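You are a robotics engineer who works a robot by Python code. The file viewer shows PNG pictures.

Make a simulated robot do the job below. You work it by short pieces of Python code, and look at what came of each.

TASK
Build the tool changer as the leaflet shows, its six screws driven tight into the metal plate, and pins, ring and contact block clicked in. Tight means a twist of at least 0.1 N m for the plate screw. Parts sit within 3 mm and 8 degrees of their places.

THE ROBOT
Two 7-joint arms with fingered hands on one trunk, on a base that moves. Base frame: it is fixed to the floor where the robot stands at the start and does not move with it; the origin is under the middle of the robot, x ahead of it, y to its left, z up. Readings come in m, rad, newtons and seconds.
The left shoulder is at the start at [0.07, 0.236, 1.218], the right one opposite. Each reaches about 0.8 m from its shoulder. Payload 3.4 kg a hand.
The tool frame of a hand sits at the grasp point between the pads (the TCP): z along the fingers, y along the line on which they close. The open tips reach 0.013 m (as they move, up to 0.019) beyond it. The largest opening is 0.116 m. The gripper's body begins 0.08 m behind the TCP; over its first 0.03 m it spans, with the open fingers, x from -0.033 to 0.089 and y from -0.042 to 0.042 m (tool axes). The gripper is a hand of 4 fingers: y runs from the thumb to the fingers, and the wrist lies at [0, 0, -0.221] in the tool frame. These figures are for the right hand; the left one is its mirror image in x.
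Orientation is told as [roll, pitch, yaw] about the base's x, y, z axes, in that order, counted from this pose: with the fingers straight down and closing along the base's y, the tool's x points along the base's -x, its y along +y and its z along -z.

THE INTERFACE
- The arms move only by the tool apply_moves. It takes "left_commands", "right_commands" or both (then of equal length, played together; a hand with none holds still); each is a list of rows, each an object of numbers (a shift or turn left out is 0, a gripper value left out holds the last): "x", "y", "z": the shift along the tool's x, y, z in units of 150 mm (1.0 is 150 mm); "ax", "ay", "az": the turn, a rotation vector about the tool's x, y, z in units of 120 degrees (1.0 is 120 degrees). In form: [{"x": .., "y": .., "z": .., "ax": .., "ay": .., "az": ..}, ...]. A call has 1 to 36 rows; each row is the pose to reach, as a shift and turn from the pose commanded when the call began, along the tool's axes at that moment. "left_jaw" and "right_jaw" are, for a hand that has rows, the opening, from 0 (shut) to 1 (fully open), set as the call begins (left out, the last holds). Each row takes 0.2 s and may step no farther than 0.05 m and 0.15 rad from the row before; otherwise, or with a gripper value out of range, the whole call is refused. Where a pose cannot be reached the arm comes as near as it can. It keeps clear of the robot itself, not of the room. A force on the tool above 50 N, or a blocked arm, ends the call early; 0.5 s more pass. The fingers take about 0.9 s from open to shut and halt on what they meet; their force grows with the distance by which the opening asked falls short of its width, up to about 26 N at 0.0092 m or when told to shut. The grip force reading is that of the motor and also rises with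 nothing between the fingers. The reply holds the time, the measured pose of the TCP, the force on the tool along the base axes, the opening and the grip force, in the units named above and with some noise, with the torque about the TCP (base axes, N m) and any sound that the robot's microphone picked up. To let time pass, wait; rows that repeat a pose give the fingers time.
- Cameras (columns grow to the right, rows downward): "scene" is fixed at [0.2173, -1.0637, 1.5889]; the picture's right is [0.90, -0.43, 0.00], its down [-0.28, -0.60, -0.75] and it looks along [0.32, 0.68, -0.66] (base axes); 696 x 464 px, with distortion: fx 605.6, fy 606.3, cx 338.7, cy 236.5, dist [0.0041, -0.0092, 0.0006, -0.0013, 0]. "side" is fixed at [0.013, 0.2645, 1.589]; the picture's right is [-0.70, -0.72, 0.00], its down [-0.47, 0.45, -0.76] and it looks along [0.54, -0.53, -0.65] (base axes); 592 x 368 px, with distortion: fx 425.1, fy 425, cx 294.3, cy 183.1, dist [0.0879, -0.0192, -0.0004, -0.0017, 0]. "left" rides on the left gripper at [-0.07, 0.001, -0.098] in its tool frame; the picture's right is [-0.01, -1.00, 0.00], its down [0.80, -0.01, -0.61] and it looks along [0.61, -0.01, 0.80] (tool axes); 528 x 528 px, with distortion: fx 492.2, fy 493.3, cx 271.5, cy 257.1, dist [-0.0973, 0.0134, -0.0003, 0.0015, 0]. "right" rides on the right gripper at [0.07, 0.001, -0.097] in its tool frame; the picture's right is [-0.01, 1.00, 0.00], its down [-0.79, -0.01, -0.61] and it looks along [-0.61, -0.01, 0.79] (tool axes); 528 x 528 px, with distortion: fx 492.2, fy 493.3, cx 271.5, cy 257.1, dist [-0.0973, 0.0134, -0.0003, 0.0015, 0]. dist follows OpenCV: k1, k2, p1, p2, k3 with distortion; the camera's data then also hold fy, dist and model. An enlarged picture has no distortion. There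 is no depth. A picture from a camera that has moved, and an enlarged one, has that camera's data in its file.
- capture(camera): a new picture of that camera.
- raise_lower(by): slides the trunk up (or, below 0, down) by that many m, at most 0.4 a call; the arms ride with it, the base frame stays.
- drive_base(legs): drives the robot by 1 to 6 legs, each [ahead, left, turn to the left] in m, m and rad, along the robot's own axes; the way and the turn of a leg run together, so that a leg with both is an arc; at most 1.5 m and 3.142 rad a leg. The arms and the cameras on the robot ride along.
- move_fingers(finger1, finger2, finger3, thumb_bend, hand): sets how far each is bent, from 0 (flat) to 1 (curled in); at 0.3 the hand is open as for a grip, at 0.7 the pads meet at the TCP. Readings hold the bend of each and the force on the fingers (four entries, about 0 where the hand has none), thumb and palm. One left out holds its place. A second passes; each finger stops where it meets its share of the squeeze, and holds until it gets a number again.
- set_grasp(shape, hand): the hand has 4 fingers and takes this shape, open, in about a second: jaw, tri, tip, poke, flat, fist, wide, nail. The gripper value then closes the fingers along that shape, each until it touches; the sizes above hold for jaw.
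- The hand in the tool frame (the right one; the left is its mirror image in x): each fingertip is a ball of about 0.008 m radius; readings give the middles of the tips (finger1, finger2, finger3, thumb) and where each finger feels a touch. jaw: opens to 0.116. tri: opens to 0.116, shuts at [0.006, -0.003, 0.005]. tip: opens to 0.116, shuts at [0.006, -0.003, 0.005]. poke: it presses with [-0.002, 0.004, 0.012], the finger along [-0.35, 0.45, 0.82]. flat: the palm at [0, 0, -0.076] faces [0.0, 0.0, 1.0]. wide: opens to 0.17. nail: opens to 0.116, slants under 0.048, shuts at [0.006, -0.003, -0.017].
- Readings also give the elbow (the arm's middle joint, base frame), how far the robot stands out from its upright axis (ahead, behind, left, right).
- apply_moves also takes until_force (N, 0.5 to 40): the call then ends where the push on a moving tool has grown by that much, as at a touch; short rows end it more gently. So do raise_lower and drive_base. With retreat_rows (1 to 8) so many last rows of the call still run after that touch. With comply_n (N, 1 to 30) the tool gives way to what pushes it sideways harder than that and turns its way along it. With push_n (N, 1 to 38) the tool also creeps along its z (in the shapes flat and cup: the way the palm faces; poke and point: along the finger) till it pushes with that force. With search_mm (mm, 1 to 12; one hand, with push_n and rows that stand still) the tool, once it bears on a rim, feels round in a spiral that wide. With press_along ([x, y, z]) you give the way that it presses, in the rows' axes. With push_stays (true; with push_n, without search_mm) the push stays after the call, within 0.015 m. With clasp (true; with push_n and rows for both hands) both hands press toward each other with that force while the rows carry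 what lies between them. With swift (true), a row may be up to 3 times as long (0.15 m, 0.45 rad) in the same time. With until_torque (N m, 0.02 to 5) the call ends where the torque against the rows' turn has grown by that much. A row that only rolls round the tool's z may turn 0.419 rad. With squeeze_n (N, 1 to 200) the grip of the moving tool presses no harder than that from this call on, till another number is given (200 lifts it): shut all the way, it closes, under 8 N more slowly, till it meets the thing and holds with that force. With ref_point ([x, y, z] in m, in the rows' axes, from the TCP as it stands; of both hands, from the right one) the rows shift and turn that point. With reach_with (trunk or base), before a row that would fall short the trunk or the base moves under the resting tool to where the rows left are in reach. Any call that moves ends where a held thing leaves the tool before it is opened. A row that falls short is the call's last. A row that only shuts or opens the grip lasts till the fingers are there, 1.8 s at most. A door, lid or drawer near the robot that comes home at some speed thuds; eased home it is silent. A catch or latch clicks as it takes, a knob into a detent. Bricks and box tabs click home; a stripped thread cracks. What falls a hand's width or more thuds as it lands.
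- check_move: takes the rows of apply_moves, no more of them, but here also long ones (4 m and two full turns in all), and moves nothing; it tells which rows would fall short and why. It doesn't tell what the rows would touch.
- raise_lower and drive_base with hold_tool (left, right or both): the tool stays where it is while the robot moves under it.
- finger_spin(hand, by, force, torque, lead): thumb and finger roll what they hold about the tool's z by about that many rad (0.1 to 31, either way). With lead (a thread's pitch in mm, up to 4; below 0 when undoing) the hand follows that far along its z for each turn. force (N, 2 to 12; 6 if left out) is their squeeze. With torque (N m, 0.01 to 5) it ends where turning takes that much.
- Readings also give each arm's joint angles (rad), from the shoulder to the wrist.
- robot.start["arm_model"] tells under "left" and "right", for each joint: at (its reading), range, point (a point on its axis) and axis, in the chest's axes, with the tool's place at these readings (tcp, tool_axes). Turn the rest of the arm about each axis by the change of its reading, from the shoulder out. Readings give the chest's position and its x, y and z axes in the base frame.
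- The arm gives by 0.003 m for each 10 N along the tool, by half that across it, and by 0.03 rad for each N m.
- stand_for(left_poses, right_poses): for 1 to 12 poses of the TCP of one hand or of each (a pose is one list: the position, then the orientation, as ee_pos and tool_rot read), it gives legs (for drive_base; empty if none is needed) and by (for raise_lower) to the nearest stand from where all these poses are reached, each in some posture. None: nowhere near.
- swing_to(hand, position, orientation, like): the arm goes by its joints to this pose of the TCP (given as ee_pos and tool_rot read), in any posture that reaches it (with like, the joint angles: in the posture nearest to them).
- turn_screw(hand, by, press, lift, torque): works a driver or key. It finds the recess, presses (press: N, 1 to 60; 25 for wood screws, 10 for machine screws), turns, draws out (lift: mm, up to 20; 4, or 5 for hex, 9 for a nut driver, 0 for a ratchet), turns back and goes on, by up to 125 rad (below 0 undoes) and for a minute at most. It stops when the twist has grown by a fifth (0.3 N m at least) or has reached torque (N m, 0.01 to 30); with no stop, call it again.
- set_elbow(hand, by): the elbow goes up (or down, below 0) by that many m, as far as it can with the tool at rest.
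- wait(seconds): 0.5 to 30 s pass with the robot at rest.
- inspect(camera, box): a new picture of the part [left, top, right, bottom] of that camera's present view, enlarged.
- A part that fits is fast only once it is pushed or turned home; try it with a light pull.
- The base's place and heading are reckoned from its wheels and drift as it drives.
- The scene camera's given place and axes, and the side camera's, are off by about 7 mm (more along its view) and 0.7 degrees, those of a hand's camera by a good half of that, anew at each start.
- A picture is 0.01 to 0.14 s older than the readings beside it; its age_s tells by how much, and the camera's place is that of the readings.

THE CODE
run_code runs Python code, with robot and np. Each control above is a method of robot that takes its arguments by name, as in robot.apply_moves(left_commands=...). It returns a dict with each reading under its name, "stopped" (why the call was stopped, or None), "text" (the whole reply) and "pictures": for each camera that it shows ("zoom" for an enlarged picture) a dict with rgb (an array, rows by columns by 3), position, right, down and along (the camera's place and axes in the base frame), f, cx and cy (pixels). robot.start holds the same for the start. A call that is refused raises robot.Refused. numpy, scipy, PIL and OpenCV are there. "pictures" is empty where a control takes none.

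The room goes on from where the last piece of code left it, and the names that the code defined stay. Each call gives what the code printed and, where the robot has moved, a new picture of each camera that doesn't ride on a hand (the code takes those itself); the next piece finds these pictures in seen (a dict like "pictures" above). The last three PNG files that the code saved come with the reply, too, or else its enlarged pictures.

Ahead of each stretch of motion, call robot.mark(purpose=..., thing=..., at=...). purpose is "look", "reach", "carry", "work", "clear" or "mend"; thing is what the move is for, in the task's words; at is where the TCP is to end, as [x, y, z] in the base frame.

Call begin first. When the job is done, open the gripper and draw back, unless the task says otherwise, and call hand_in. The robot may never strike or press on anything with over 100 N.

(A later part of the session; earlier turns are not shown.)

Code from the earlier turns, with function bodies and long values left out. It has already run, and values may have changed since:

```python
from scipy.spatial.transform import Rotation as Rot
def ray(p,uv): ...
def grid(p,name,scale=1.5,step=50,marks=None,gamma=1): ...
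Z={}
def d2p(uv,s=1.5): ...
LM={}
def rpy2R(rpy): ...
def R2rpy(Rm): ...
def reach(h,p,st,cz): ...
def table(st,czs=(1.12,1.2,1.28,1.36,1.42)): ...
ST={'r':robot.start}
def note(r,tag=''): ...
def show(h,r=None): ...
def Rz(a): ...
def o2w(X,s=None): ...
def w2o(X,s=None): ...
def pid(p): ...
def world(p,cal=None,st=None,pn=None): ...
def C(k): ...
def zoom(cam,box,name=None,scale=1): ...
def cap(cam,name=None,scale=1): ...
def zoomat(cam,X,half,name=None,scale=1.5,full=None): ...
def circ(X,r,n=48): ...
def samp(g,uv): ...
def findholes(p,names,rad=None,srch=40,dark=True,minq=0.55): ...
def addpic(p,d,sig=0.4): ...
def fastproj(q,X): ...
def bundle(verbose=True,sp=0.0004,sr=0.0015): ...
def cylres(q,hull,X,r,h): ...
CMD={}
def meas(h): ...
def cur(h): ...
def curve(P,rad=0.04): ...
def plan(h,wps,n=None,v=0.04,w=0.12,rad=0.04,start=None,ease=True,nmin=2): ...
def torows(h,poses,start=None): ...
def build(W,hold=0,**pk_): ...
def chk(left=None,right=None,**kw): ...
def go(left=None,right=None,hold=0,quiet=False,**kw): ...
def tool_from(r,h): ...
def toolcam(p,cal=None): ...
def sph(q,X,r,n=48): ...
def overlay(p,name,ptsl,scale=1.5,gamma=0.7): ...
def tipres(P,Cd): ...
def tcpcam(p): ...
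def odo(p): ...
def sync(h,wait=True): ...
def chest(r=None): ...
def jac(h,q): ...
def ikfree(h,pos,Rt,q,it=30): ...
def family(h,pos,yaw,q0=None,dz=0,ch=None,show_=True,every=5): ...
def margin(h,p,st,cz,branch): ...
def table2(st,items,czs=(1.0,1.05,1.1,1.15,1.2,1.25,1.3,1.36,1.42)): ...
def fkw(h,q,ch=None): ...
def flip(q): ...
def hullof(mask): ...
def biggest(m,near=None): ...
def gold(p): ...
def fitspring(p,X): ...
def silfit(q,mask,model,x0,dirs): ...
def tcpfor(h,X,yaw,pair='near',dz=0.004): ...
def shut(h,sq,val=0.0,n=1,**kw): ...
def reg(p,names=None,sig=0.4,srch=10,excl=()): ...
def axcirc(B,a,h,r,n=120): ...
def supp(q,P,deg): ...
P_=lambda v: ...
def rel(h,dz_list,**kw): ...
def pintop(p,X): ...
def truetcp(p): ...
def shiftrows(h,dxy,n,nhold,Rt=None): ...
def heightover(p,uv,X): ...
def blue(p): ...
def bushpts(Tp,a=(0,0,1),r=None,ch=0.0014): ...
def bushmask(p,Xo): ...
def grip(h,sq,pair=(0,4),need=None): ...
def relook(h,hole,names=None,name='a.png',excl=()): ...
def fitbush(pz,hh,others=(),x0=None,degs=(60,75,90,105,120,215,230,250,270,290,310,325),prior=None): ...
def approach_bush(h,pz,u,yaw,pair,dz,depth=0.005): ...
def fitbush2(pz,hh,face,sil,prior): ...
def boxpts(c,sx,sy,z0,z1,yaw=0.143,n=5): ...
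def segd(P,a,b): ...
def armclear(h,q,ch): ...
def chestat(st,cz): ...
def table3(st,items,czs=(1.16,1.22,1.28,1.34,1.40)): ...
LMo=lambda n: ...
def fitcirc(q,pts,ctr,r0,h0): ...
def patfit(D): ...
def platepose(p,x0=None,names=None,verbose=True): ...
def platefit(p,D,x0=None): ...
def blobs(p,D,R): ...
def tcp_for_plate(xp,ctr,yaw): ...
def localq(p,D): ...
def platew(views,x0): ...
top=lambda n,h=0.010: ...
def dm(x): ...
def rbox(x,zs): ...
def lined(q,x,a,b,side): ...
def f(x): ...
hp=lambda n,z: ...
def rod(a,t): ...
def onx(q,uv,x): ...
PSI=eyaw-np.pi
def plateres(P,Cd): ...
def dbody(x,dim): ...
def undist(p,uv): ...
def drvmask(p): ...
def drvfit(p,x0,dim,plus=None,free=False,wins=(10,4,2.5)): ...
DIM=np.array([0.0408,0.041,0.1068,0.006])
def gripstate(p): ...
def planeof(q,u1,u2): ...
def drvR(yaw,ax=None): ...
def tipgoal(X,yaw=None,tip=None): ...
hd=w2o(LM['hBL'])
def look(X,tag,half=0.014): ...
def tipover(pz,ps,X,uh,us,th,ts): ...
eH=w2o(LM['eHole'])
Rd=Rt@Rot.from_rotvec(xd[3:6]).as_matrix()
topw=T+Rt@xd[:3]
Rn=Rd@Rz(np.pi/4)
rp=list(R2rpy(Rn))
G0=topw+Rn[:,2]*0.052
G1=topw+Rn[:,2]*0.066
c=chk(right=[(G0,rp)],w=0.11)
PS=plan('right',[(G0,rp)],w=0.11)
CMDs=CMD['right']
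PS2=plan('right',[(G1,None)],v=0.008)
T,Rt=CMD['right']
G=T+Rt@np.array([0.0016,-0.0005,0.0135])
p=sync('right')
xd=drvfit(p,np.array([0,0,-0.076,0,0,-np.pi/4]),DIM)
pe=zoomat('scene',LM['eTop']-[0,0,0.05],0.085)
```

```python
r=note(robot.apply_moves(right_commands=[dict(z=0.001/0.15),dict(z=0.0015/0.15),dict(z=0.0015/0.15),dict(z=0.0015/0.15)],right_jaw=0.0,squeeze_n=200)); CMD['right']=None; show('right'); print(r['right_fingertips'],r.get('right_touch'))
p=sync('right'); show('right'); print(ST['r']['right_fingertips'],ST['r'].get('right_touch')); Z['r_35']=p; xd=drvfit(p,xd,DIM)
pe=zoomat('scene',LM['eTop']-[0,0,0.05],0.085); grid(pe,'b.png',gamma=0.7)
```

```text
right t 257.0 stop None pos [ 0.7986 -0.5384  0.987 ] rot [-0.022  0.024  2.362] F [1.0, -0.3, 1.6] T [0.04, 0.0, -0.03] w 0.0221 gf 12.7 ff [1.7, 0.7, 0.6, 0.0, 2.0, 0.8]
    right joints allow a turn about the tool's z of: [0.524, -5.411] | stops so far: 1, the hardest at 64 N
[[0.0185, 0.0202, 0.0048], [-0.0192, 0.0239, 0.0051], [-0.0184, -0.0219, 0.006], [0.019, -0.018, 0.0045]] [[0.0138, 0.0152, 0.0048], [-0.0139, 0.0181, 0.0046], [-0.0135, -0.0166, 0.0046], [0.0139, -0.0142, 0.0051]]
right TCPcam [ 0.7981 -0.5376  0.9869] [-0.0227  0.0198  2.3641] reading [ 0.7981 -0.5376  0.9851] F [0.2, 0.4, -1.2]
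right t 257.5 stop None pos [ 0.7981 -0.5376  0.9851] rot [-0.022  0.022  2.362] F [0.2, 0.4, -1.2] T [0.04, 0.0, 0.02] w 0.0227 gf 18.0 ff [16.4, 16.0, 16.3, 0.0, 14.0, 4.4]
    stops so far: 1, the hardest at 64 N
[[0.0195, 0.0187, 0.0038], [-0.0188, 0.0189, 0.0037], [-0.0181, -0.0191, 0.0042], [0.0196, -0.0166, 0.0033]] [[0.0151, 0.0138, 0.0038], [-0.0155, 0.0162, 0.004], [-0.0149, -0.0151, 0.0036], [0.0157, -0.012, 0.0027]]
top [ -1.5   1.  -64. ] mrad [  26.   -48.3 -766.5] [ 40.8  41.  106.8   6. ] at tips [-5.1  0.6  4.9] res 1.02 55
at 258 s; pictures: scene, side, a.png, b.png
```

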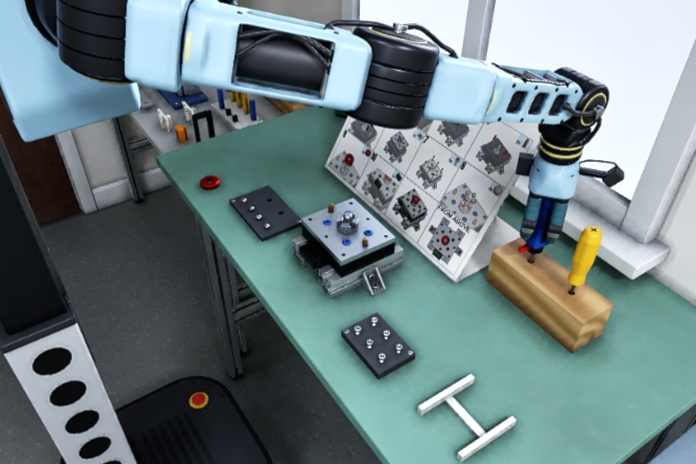

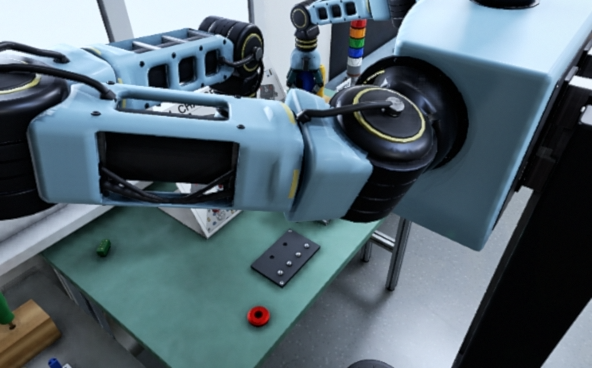

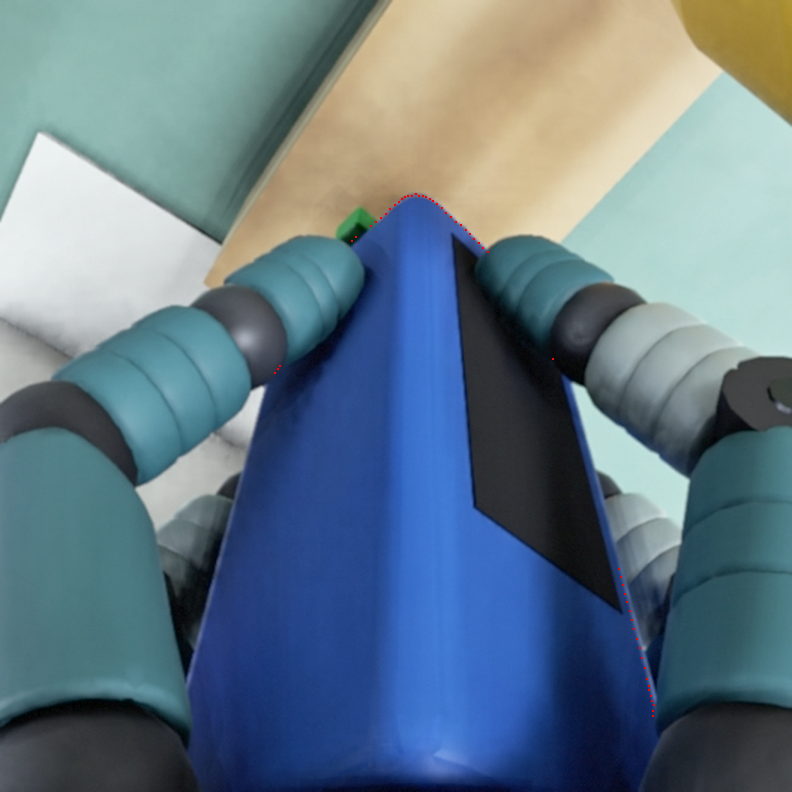

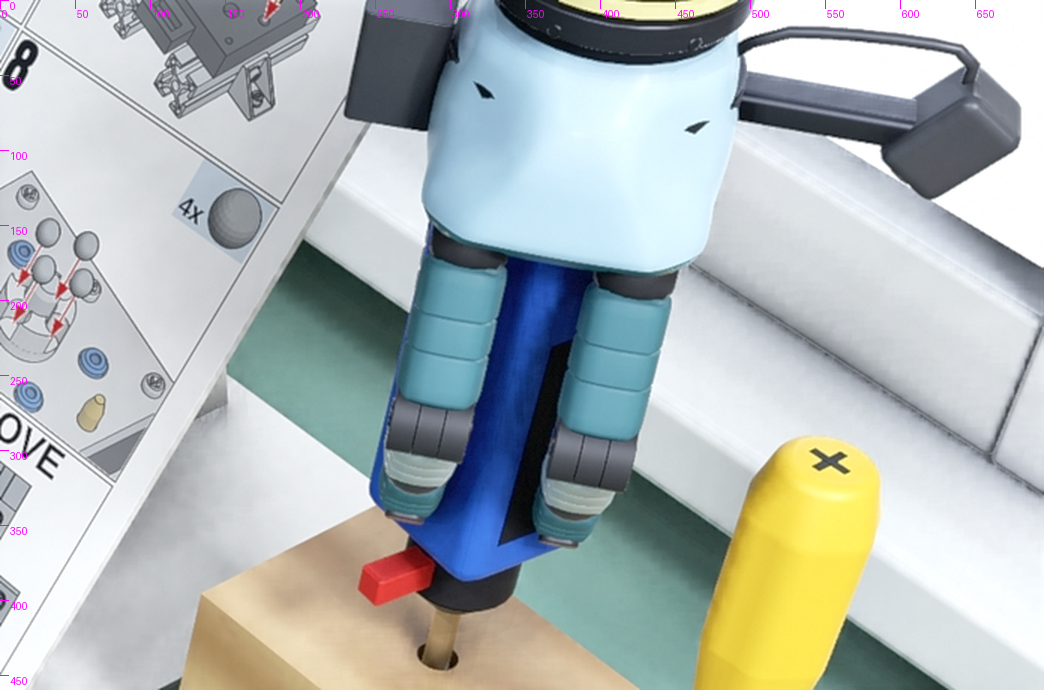

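```python
T,Rt=CMD['right']; DRV_HOME=(T.copy(),Rt.copy(),np.array(ST['r']['right_ee_pos']))
axw=Rt@np.array([-0.012,0,1]); G=T-axw*0.084
robot.mark(purpose='carry',thing='electric screwdriver',at=[float(v) for v in G])
r=go(right=[(G,None)],v=0.02); Tc=CMD['right']
def gripstate(p): return np.array(ST['r']['right_fingertips'])[:,1]*1000
p,pz,ps=look(eH+[0,0,0.010],'e3',0.022); print(ST['r']['right_fingertips'],ST['r']['right_touch']); grid(p,'c.png')
```

```text
right t 259.5 stop None pos [ 0.795  -0.5397  1.0701] rot [-0.022  0.024  2.362] F [0.8, -0.5, -2.3] T [0.0, 0.0, -0.01] w 0.0223 gf 26.6 ff [28.0, 25.8, 27.7, 0.0, 23.8, 3.6]
    right joints allow a turn about the tool's z of: [0.349, -5.585] | stops so far: 1, the hardest at 64 N
    err mm [-1.3 -1.2 -0.8] mrad [-3.5 -2.5 -2.2] q [1.47, 0.764, -1.665, 0.864, 1.611, -1.365, 2.602] elb [0.4877, -0.5856, 1.345] chest z 1.3691
right TCPcam [ 0.7959 -0.5396  1.0711] [-0.022   0.0227  2.3629] reading [ 0.7948 -0.54    1.0703] F [-0.2, -0.1, -3.4]
grip [ 17.3  19.2 -17.8 -16.6] [28.0, 25.8, 27.6, 0.0, 23.8, 3.8]
[[0.0193, 0.0173, 0.0038], [-0.0196, 0.0192, 0.0034], [-0.0188, -0.0178, 0.004], [0.0196, -0.0166, 0.0033]] [[0.0149, 0.014, 0.0034], [-0.0152, 0.0164, 0.0043], [-0.0159, -0.0142, 0.0054], [0.0162, -0.0123, 0.0029]]
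at 260 s; pictures: scene, side, a.png, b.png, c.png
```

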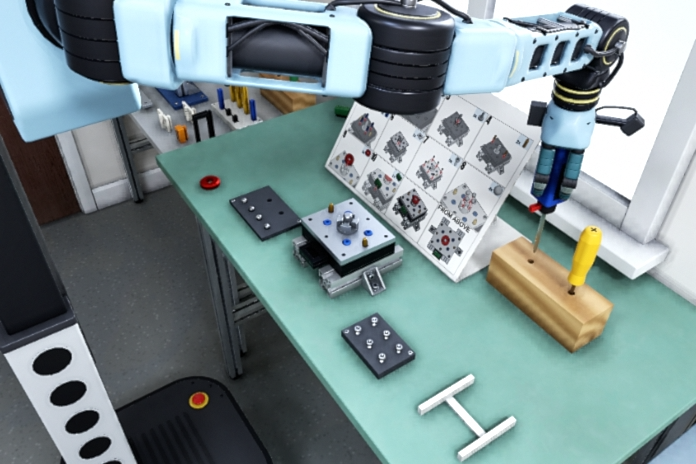

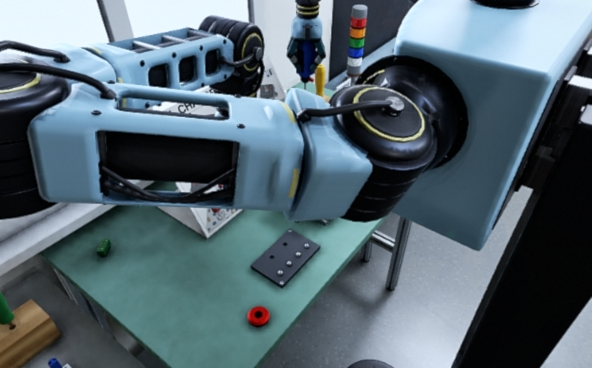

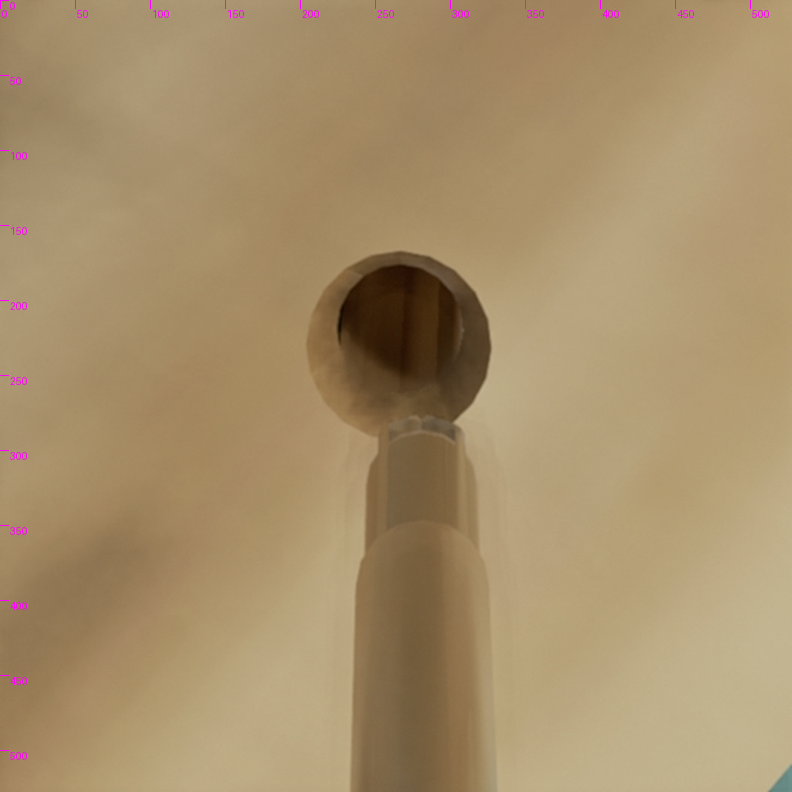

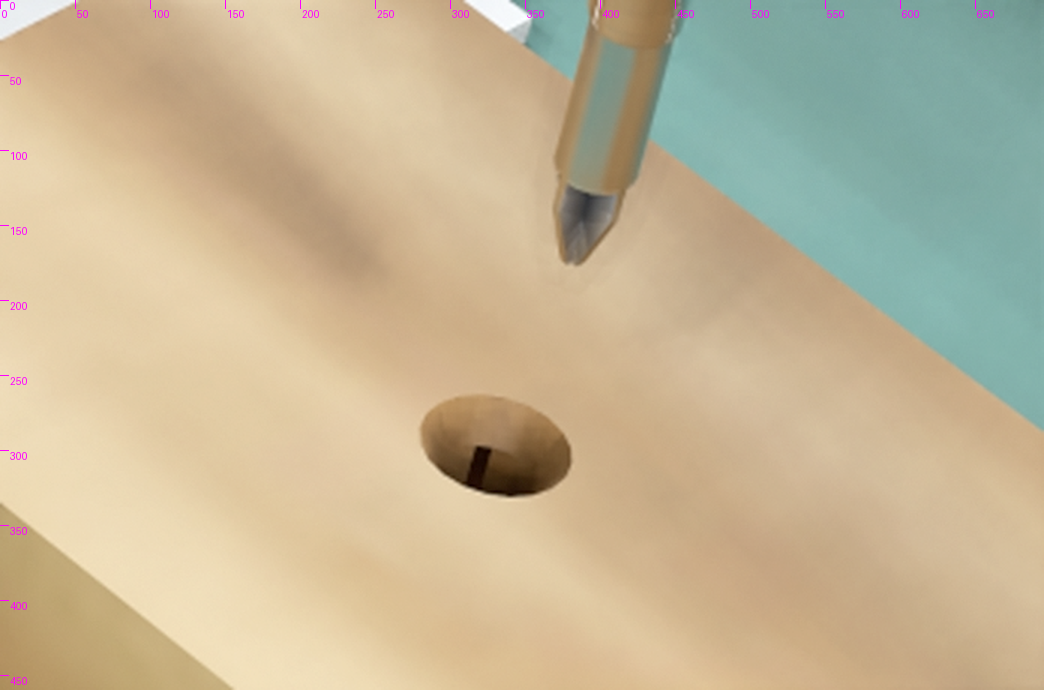

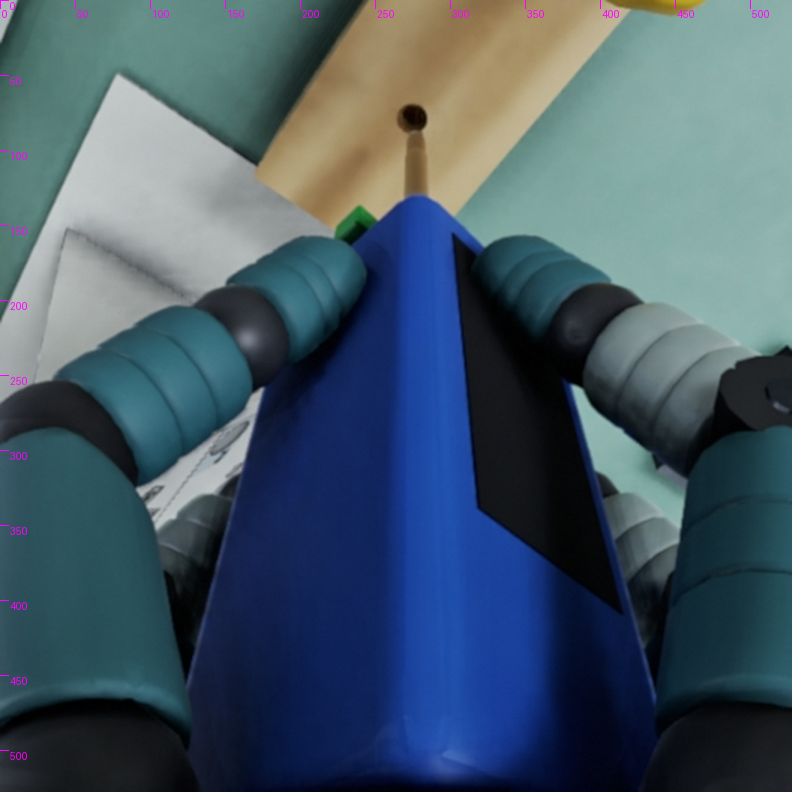

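```python
dv,it=tipover(pz,ps,eH,(399,345),(496,445),(421,423),(573,263))
TIP=it.copy(); AX=TIP-np.array([-0.0006,0.0006,0.004]); AX/=np.linalg.norm(AX); print(AX)
T,Rt=CMD['right']
G,rp=tipgoal(hd+[0,0,0.007])
W=[(T+[-0.07,0,0.008],None),(G+[0.0,0,0.035],rp),(G,None)]
c=chk(right=W,rad=0.03); assert 'every row' in c['text']
robot.mark(purpose='reach',thing='screw',at=[float(v) for v in G])
r=go(right=W,rad=0.03); Tc=CMD['right']
p,pz,ps=look(hd+[0,0,0.004],'s1c'); grid(p,'c.png')
```

```text
tip-target mm [ 0.01 -2.19 20.14] [0.0, 0.0] cam shifts [0.  0.3] [-0.1 -0. ] tip in tool [ -1.1   2.  141. ]
[-0.0033  0.0101  0.9999]
21 rows: every row is in reach
right fingertips at the last pose, as now bent (base frame): [[0.55, -0.497, 1.007], [0.533, -0.531, 1.006], [0.501, -0.513, 1.007], [0.522, -0.481, 1.008]]
right t 265.7 stop None pos [ 0.5268 -0.5061  1.0109] rot [-0.014  0.002 -2.101] F [0.4, 0.2, -2.8] T [-0.03, 0.02, 0.01] w 0.0224 gf 25.5 ff [30.7, 28.1, 29.7, 0.0, 26.1, 3.6]
    right joints allow a turn about the tool's z of: [1.571, -4.363] | stops so far: 1, the hardest at 64 N
    err mm [-0.1 -1.3 -1.6] mrad [ 0.9  4.  -1. ] q [1.335, 1.496, -1.813, 2.197, 1.274, -1.199, 1.436] elb [0.3351, -0.7128, 1.3503] chest z 1.3689
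right TCPcam [ 0.5277 -0.5065  1.012 ] [-0.0157  0.0018 -2.0993] reading [ 0.5269 -0.5061  1.0109] F [-0.6, 0.1, -2.8]
grip [ 17.3  19.2 -17.8 -16.6] [30.8, 28.0, 29.8, 0.0, 26.0, 3.5]
at 266 s; pictures: scene, side, a.png, b.png, c.png
```

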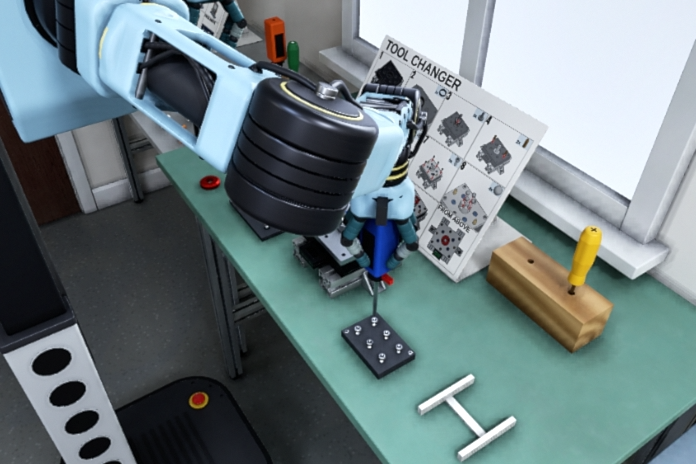

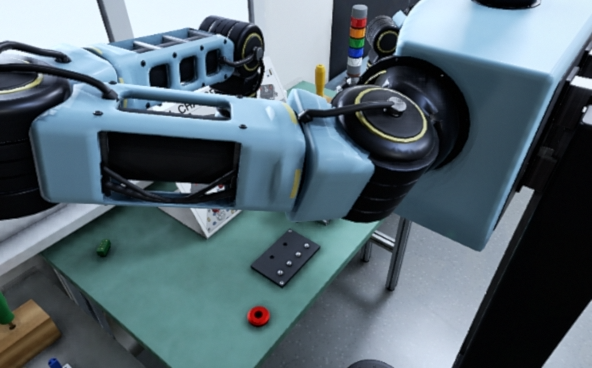

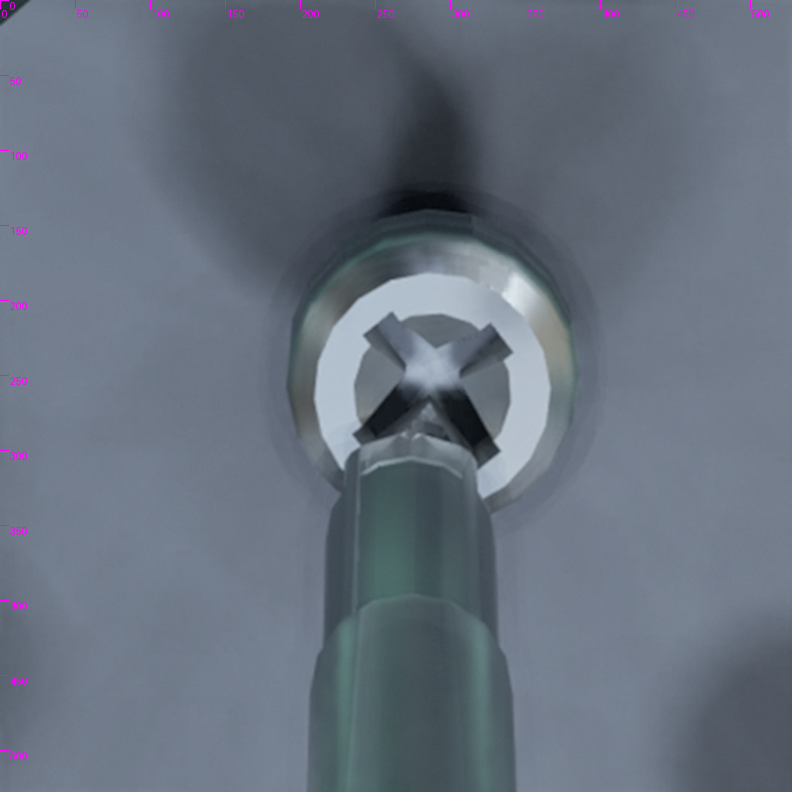

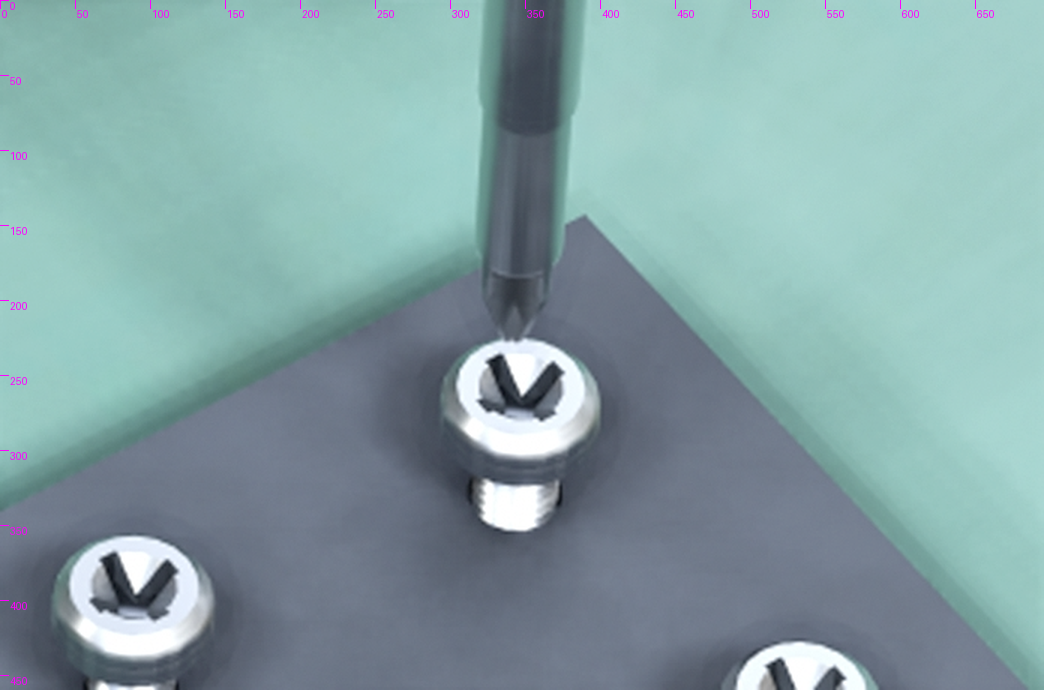

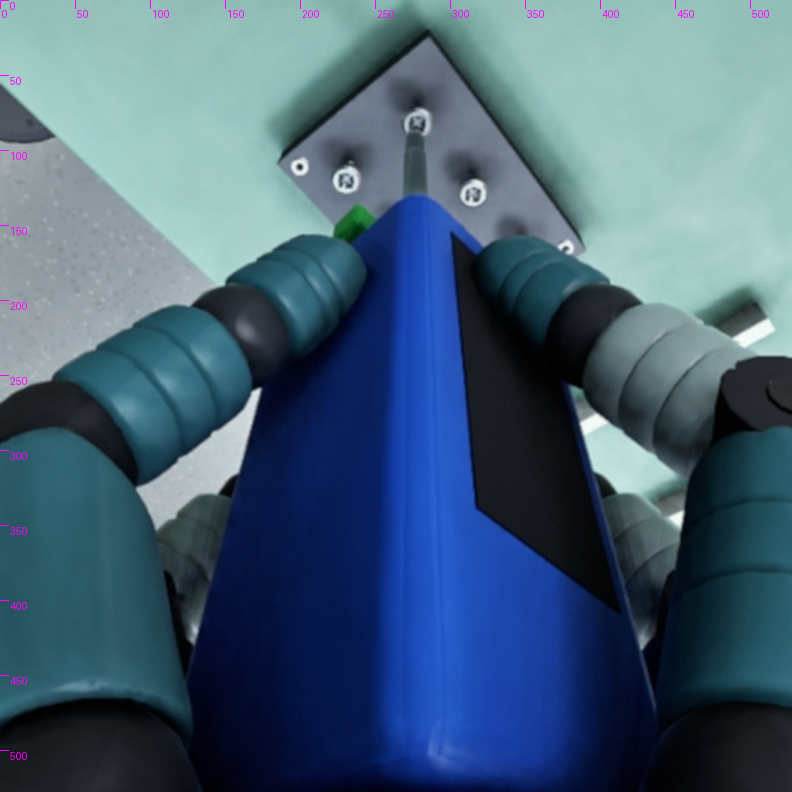

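```python
dv,it=tipover(pz,ps,hd,(432,391),(521,386),(413,442),(513,338)); TIP=it.copy()
robot.mark(purpose='work',thing='screw',at=[float(v) for v in CMD['right'][0]+[0,0,0.011]])
r=note(robot.turn_screw(hand='right',by=6,press=6,lift=20)); CMD['right']=None; show('right')
p,pz,ps=look(hd+[0,0,0.006],'s1d',0.02); grid(p,'c.png')
```

```text
tip-target mm [-0.72  0.17  5.1 ] [0.03, 0.03] cam shifts [-1.3 -1. ] [-0.1 -0.1] tip in tool [ -0.8   1.7 141.8]
right t 359.9 stop the bit has found no recess pos [ 0.5254 -0.5106  1.0048] rot [ 0.     0.023 -0.947] F [-0.1, -0.1, -3.8] T [-0.01, -0.02, -0.01] w 0.0227 gf 25.9 ff [32.3, 30.1, 30.2, 0.0, 28.0, 3.2]
    stops so far: 1, the hardest at 64 N | turned: 0.0 | stopped: the bit has found no recess
right TCPcam [ 0.5266 -0.5095  1.0048] [-0.0014  0.0231 -0.9473] reading [ 0.5255 -0.5107  1.0047] F [-0.8, 0.2, -2.5]
grip [ 17.3  17.7 -17.8 -14.3] [32.4, 30.1, 30.1, 0.1, 27.9, 3.2]
at 360 s; pictures: scene, side, a.png, b.png, c.png
```

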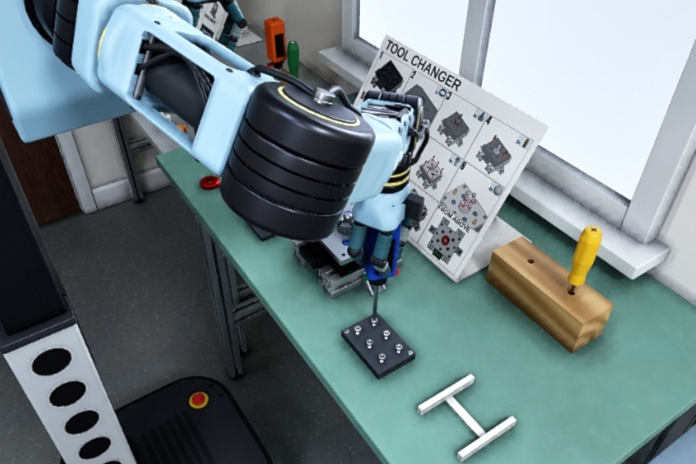

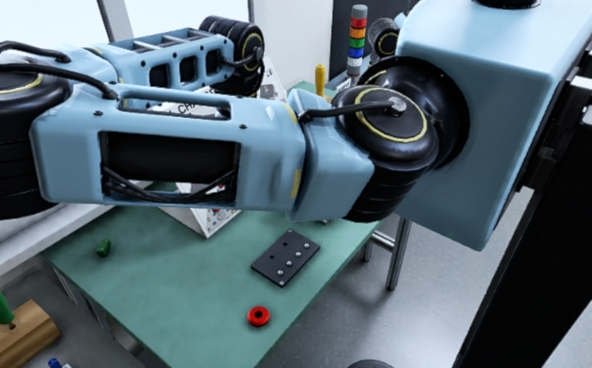

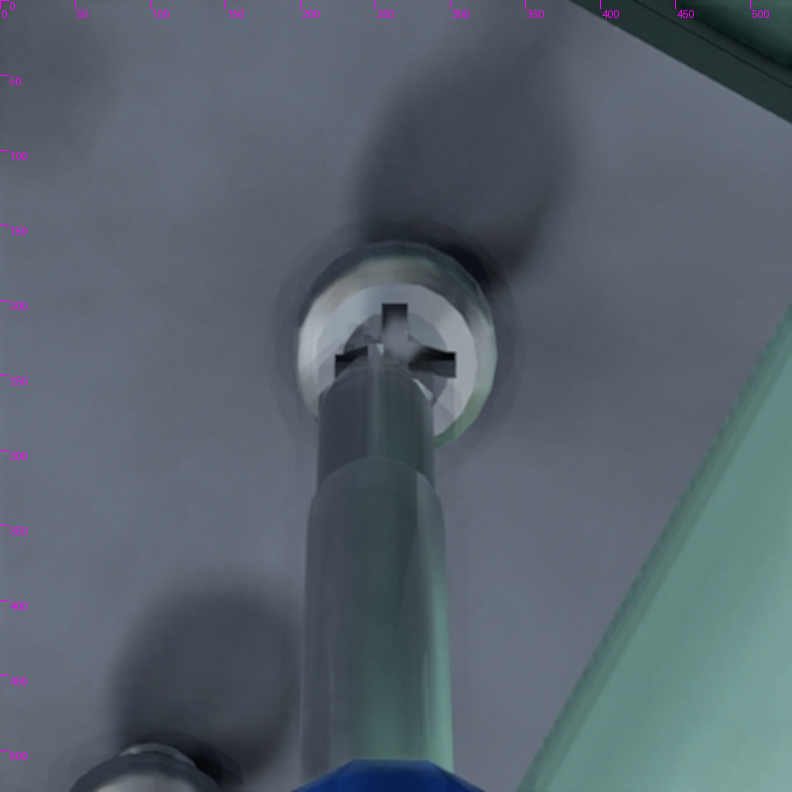

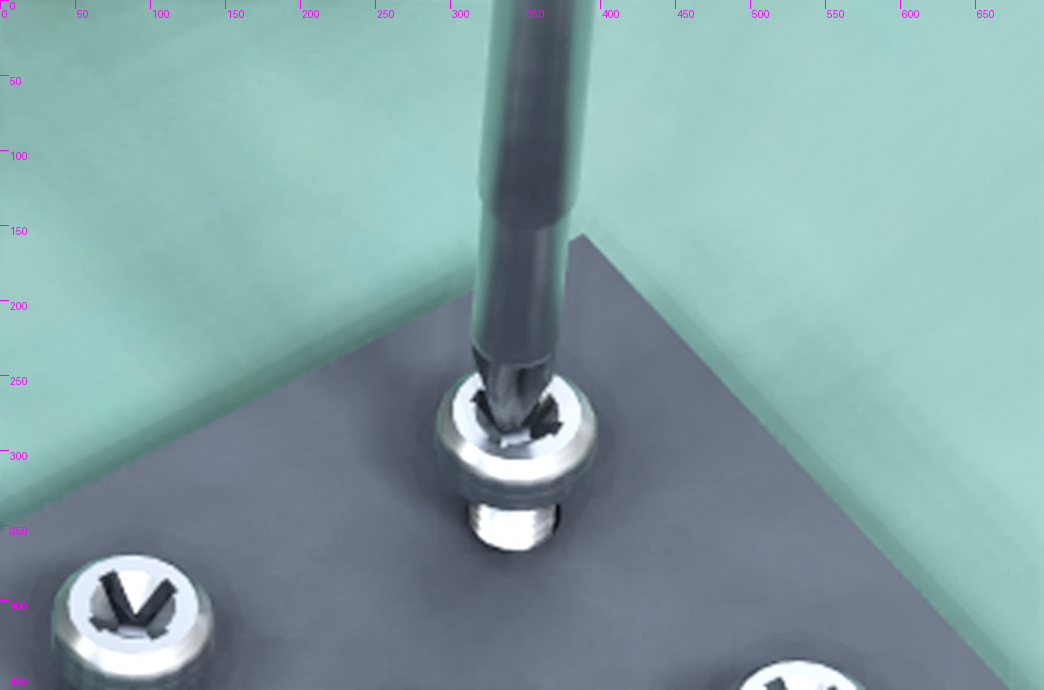

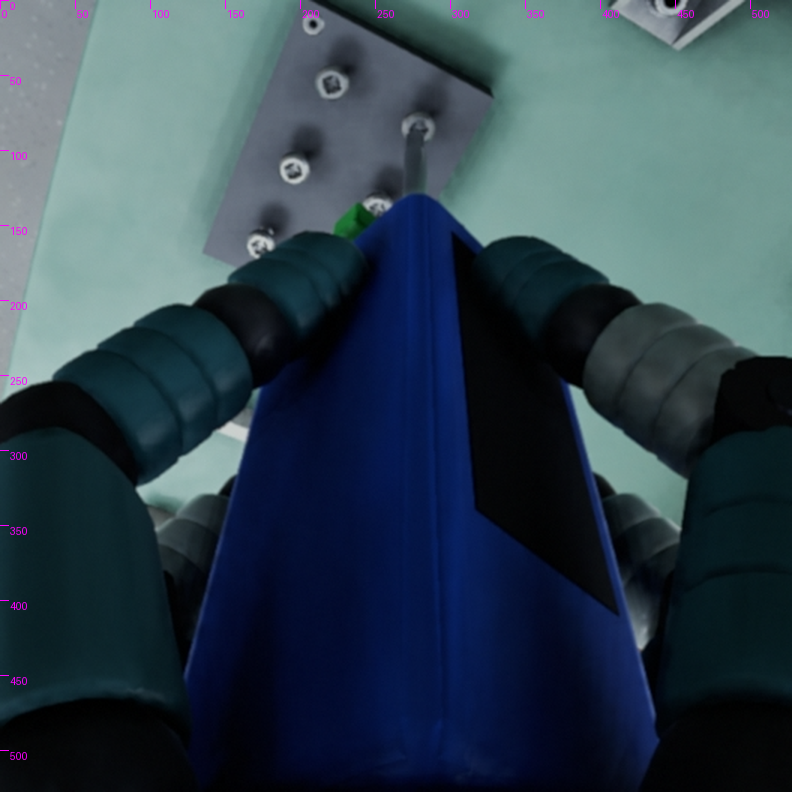

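```python
print(r['text'])
T,Rt=CMD['right']
q=toolcam(pz); o_,v_=ray(q,d2p((376,352))); tp=o_+v_*(0.1418-o_[2])/v_[2]; print('tip in tool',tp*1000)
o_,v_=ray(q,d2p((395,363))); hp_=o_+v_*((T[2]-hd[2])-o_[2])/v_[2]; print('head in tool',hp_*1000)
a_=np.cross(planeof(odo(ps),(531,10),(515,345)),planeof(odo(pz),(378,750),(376,420))); a_/=np.linalg.norm(a_); a_*=-np.sign(a_[2]); print('axis',a_,Rt.T@a_)
dv,it=tipover(pz,ps,hd,(395,363),(517,412),(376,352),(511,437))
```

```text
t: 359.9
left_ee_pos: [0.443, -0.0407, 1.15]
left_tool_rot: [0.006, 0.001, 1.588]
left_force: [-0.3, 0.4, 0.2]
left_wrist_torque: [0.01, -0.01, -0.01]
left_gripper_width: 0.0264
left_finger_force: 0.0
left_shape: tip
left_bend: [0.61, 0.61, 0.61, 0.61]
left_finger forces: [0.0, 0.0, 0.1, 0.0, 0.1, 0.0]
left_fingertips: [[-0.0189, 0.0206, 0.0052], [0.0189, 0.0209, 0.0051], [0.0185, -0.0214, 0.0049], [-0.0175, -0.0204, 0.0046]]
left_joint angles: [1.901, 0.908, -1.881, 2.379, -1.461, 1.393, 1.297]
left_elbow: [0.3275, 0.2399, 1.4217]
right_ee_pos: [0.5254, -0.5106, 1.0048]
right_tool_rot: [0.0, 0.023, -0.947]
right_force: [-0.1, -0.1, -3.8]
right_wrist_torque: [-0.01, -0.02, -0.01]
right_gripper_width: 0.0227
right_finger_force: 25.9
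right_shape: jaw
right_bend: [0.64, 0.63, 0.63, 0.63]
right_finger forces: [32.3, 30.1, 30.2, 0.0, 28.0, 3.2]
right_fingertips: [[0.0193, 0.0173, 0.0038], [-0.0193, 0.0177, 0.0034], [-0.0188, -0.0178, 0.004], [0.0198, -0.0143, 0.0029]]
right_touch: [[0.0163, 0.0137, 0.0044], [-0.0153, 0.0151, 0.0037], [-0.015, -0.0147, 0.0045], [0.0174, -0.0124, 0.0028]]
right_joint angles: [1.182, 1.506, -1.674, 2.183, 1.272, -1.182, 0.26]
right_elbow: [0.3312, -0.7143, 1.3509]
trunk travel left (down, up): [-0.876, 0.064]
robot x, y, heading: [0.1437, -0.2299, 0.151]
stands out: [0.4, 0.263, 0.501, 0.573]
chest position: [0.1464, -0.2284, 1.3689]
chest axes: [[0.9888, 0.1494, -0.0021], [-0.1494, 0.9888, 0.0009], [0.0022, -0.0005, 1.0]]
stops so far: 1, the hardest at 64 N
turned: 0.0
stopped: the bit has found no recess
tip in tool [ -0.0817   1.8299 141.8   ]
head in tool [ -0.1911   2.8287 140.3157]
axis [ 0.0077  0.     -1.    ] [-0.0276  0.0077  0.9996]
tip-target mm [-0.77 -0.54 -1.67] [0.09, 0.09] cam shifts [-0.   0.1] [ 0.1 -0.6] tip in tool [ -0.2   1.9 142.1]
at 360 s; pictures: none, as the robot has not moved
```

```python
G=T+np.array([0.0007,0.0005,-0.005])
robot.mark(purpose='work',thing='screw',at=[float(v) for v in G])
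r=go(right=[(T+[0.0007,0.0005,-0.001],None),(G,None)],v=0.0008,rad=0.0002,ease=False,until_force=4)
p,pz,ps=look(hd+[0,0,0.003],'s1e',0.016); print(ST['r']['right_mean force'])
```

```text
right t 362.5 stop stopped in row 7 (right hand): the force on the tool changed by as much as was asked; the commanded pose now lies on the row's line, as far along as the tool got pos [ 0.5285 -0.51    1.0022] rot [ 0.     0.023 -0.947] F [-0.8, 0.2, -2.7] T [-0.03, 0.02, 0.04] w 0.0227 gf 26.2 ff [32.3, 30.1, 30.1, 0.0, 28.0, 3.3]
    right joints allow a turn about the tool's z of: [2.618, -3.142] | stops so far: 1, the hardest at 64 N | stopped in row 7 (right hand): the force on the tool changed by as much as was asked; the commanded pose now lies on the row's line, as far along as the tool got
    err mm [ 1.2 -1.   2.4] mrad [ 0.8 -1.2  0.2] q [1.176, 1.492, -1.674, 2.171, 1.271, -1.178, 0.262] elb [0.3335, -0.7128, 1.3452] chest z 1.3688
right TCPcam [ 0.5282 -0.5085  1.0025] [-0.0024  0.0222 -0.9471] reading [ 0.5278 -0.5085  1.0016] F [0.2, -0.7, -1.3]
grip [ 17.3  17.7 -17.8 -14.3] [32.2, 30.2, 30.4, 0.0, 28.0, 3.4]
[-0.31, -0.24, -2.34]
at 363 s; pictures: scene, side, a.png, b.png
```

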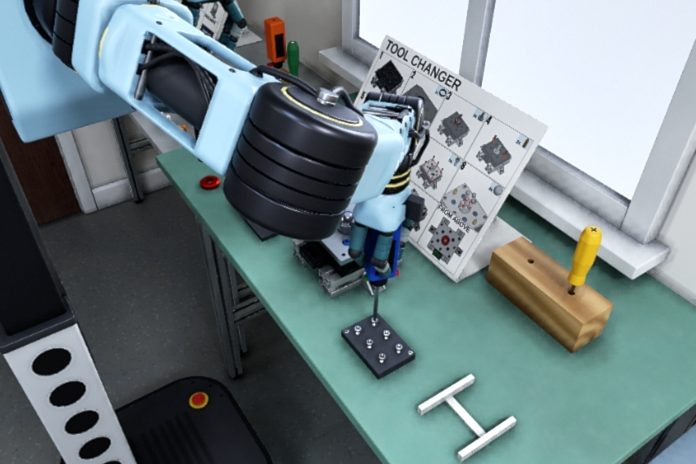

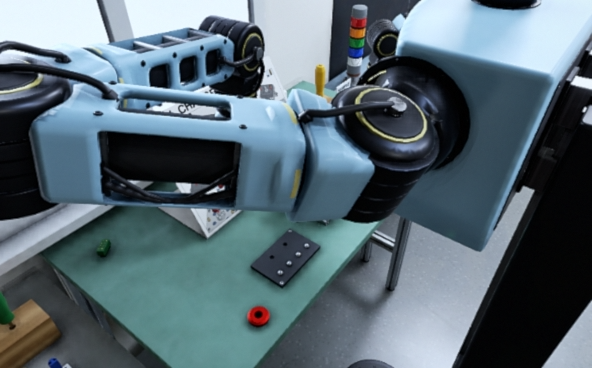

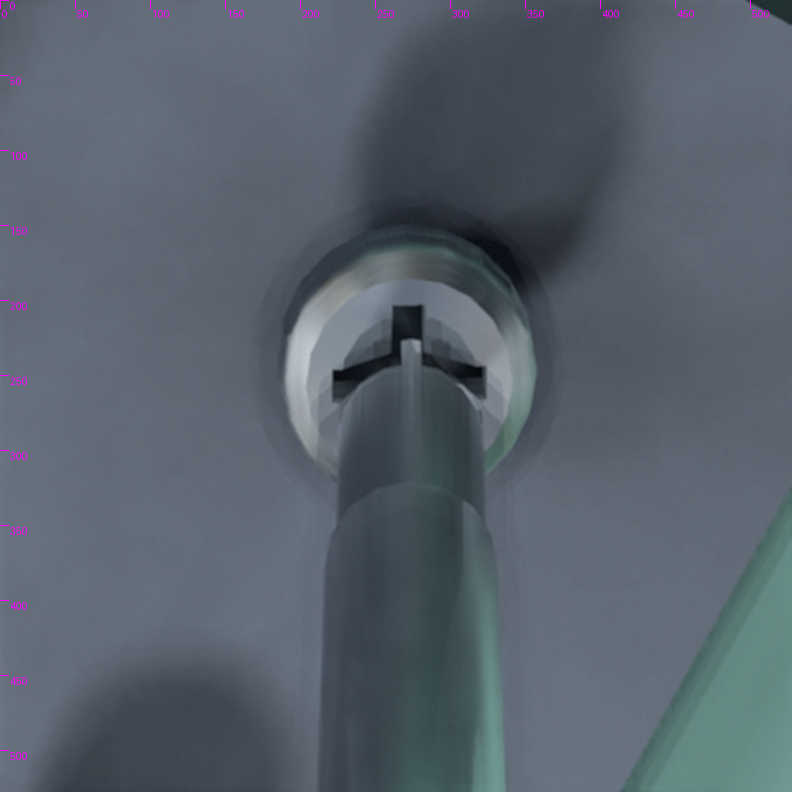

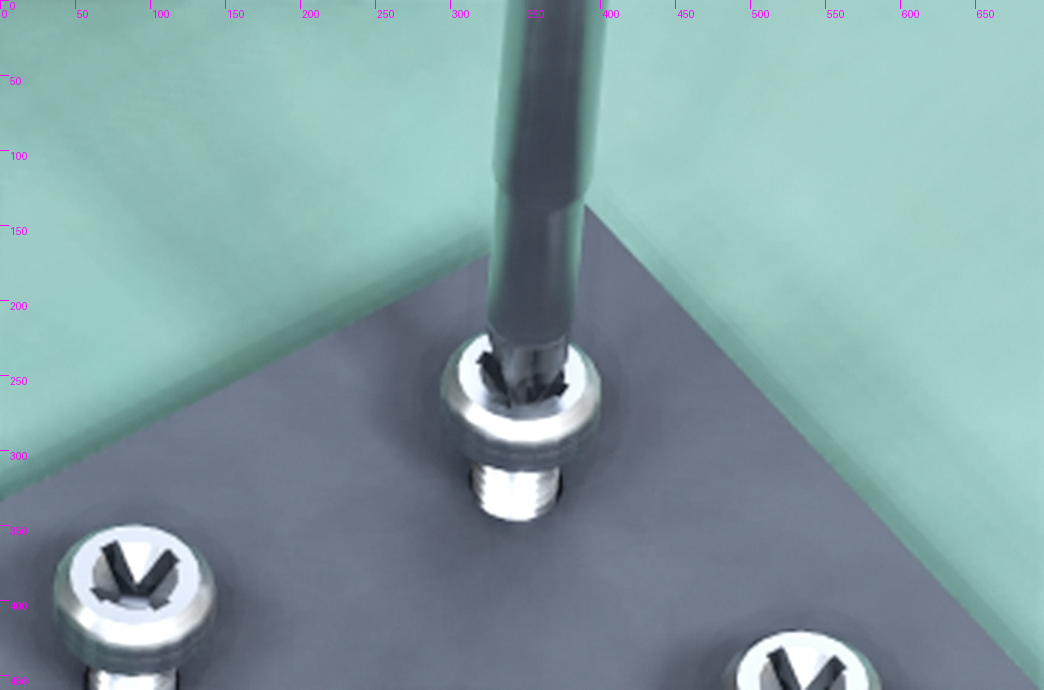

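```python
T,Rt=CMD['right']
robot.mark(purpose='carry',thing='screw',at=[float(v) for v in T+[0,0,0.02]])
r=go(right=[(T+[0,0,0.02],None)],v=0.004)
p,pz,ps=look(hd+[0,0,0.008],'s1f',0.022); print(ST['r']['right_mean force'])
```

```text
right t 365.0 stop None pos [ 0.5273 -0.51    1.022 ] rot [ 0.     0.023 -0.947] F [-0.4, 0.3, -2.7] T [0.0, -0.01, -0.01] w 0.0227 gf 26.0 ff [32.2, 30.2, 30.2, 0.0, 27.9, 3.2]
    right joints allow a turn about the tool's z of: [2.618, -3.142] | stops so far: 1, the hardest at 64 N
    err mm [-0.9 -1.5 -0.5] mrad [ 2.  -1.5  0.1] q [1.197, 1.527, -1.641, 2.21, 1.304, -1.223, 0.253] elb [0.3283, -0.7135, 1.3528] chest z 1.3688
right TCPcam [ 0.528  -0.5097  1.0218] [-0.0012  0.0215 -0.9464] reading [ 0.5277 -0.5101  1.0222] F [0.0, -0.8, -3.0]
grip [ 17.3  17.7 -17.8 -14.3] [32.3, 30.0, 30.2, 0.0, 27.9, 3.2]
[-0.02, 0.05, -2.95]
at 366 s; pictures: scene, side, a.png, b.png
```

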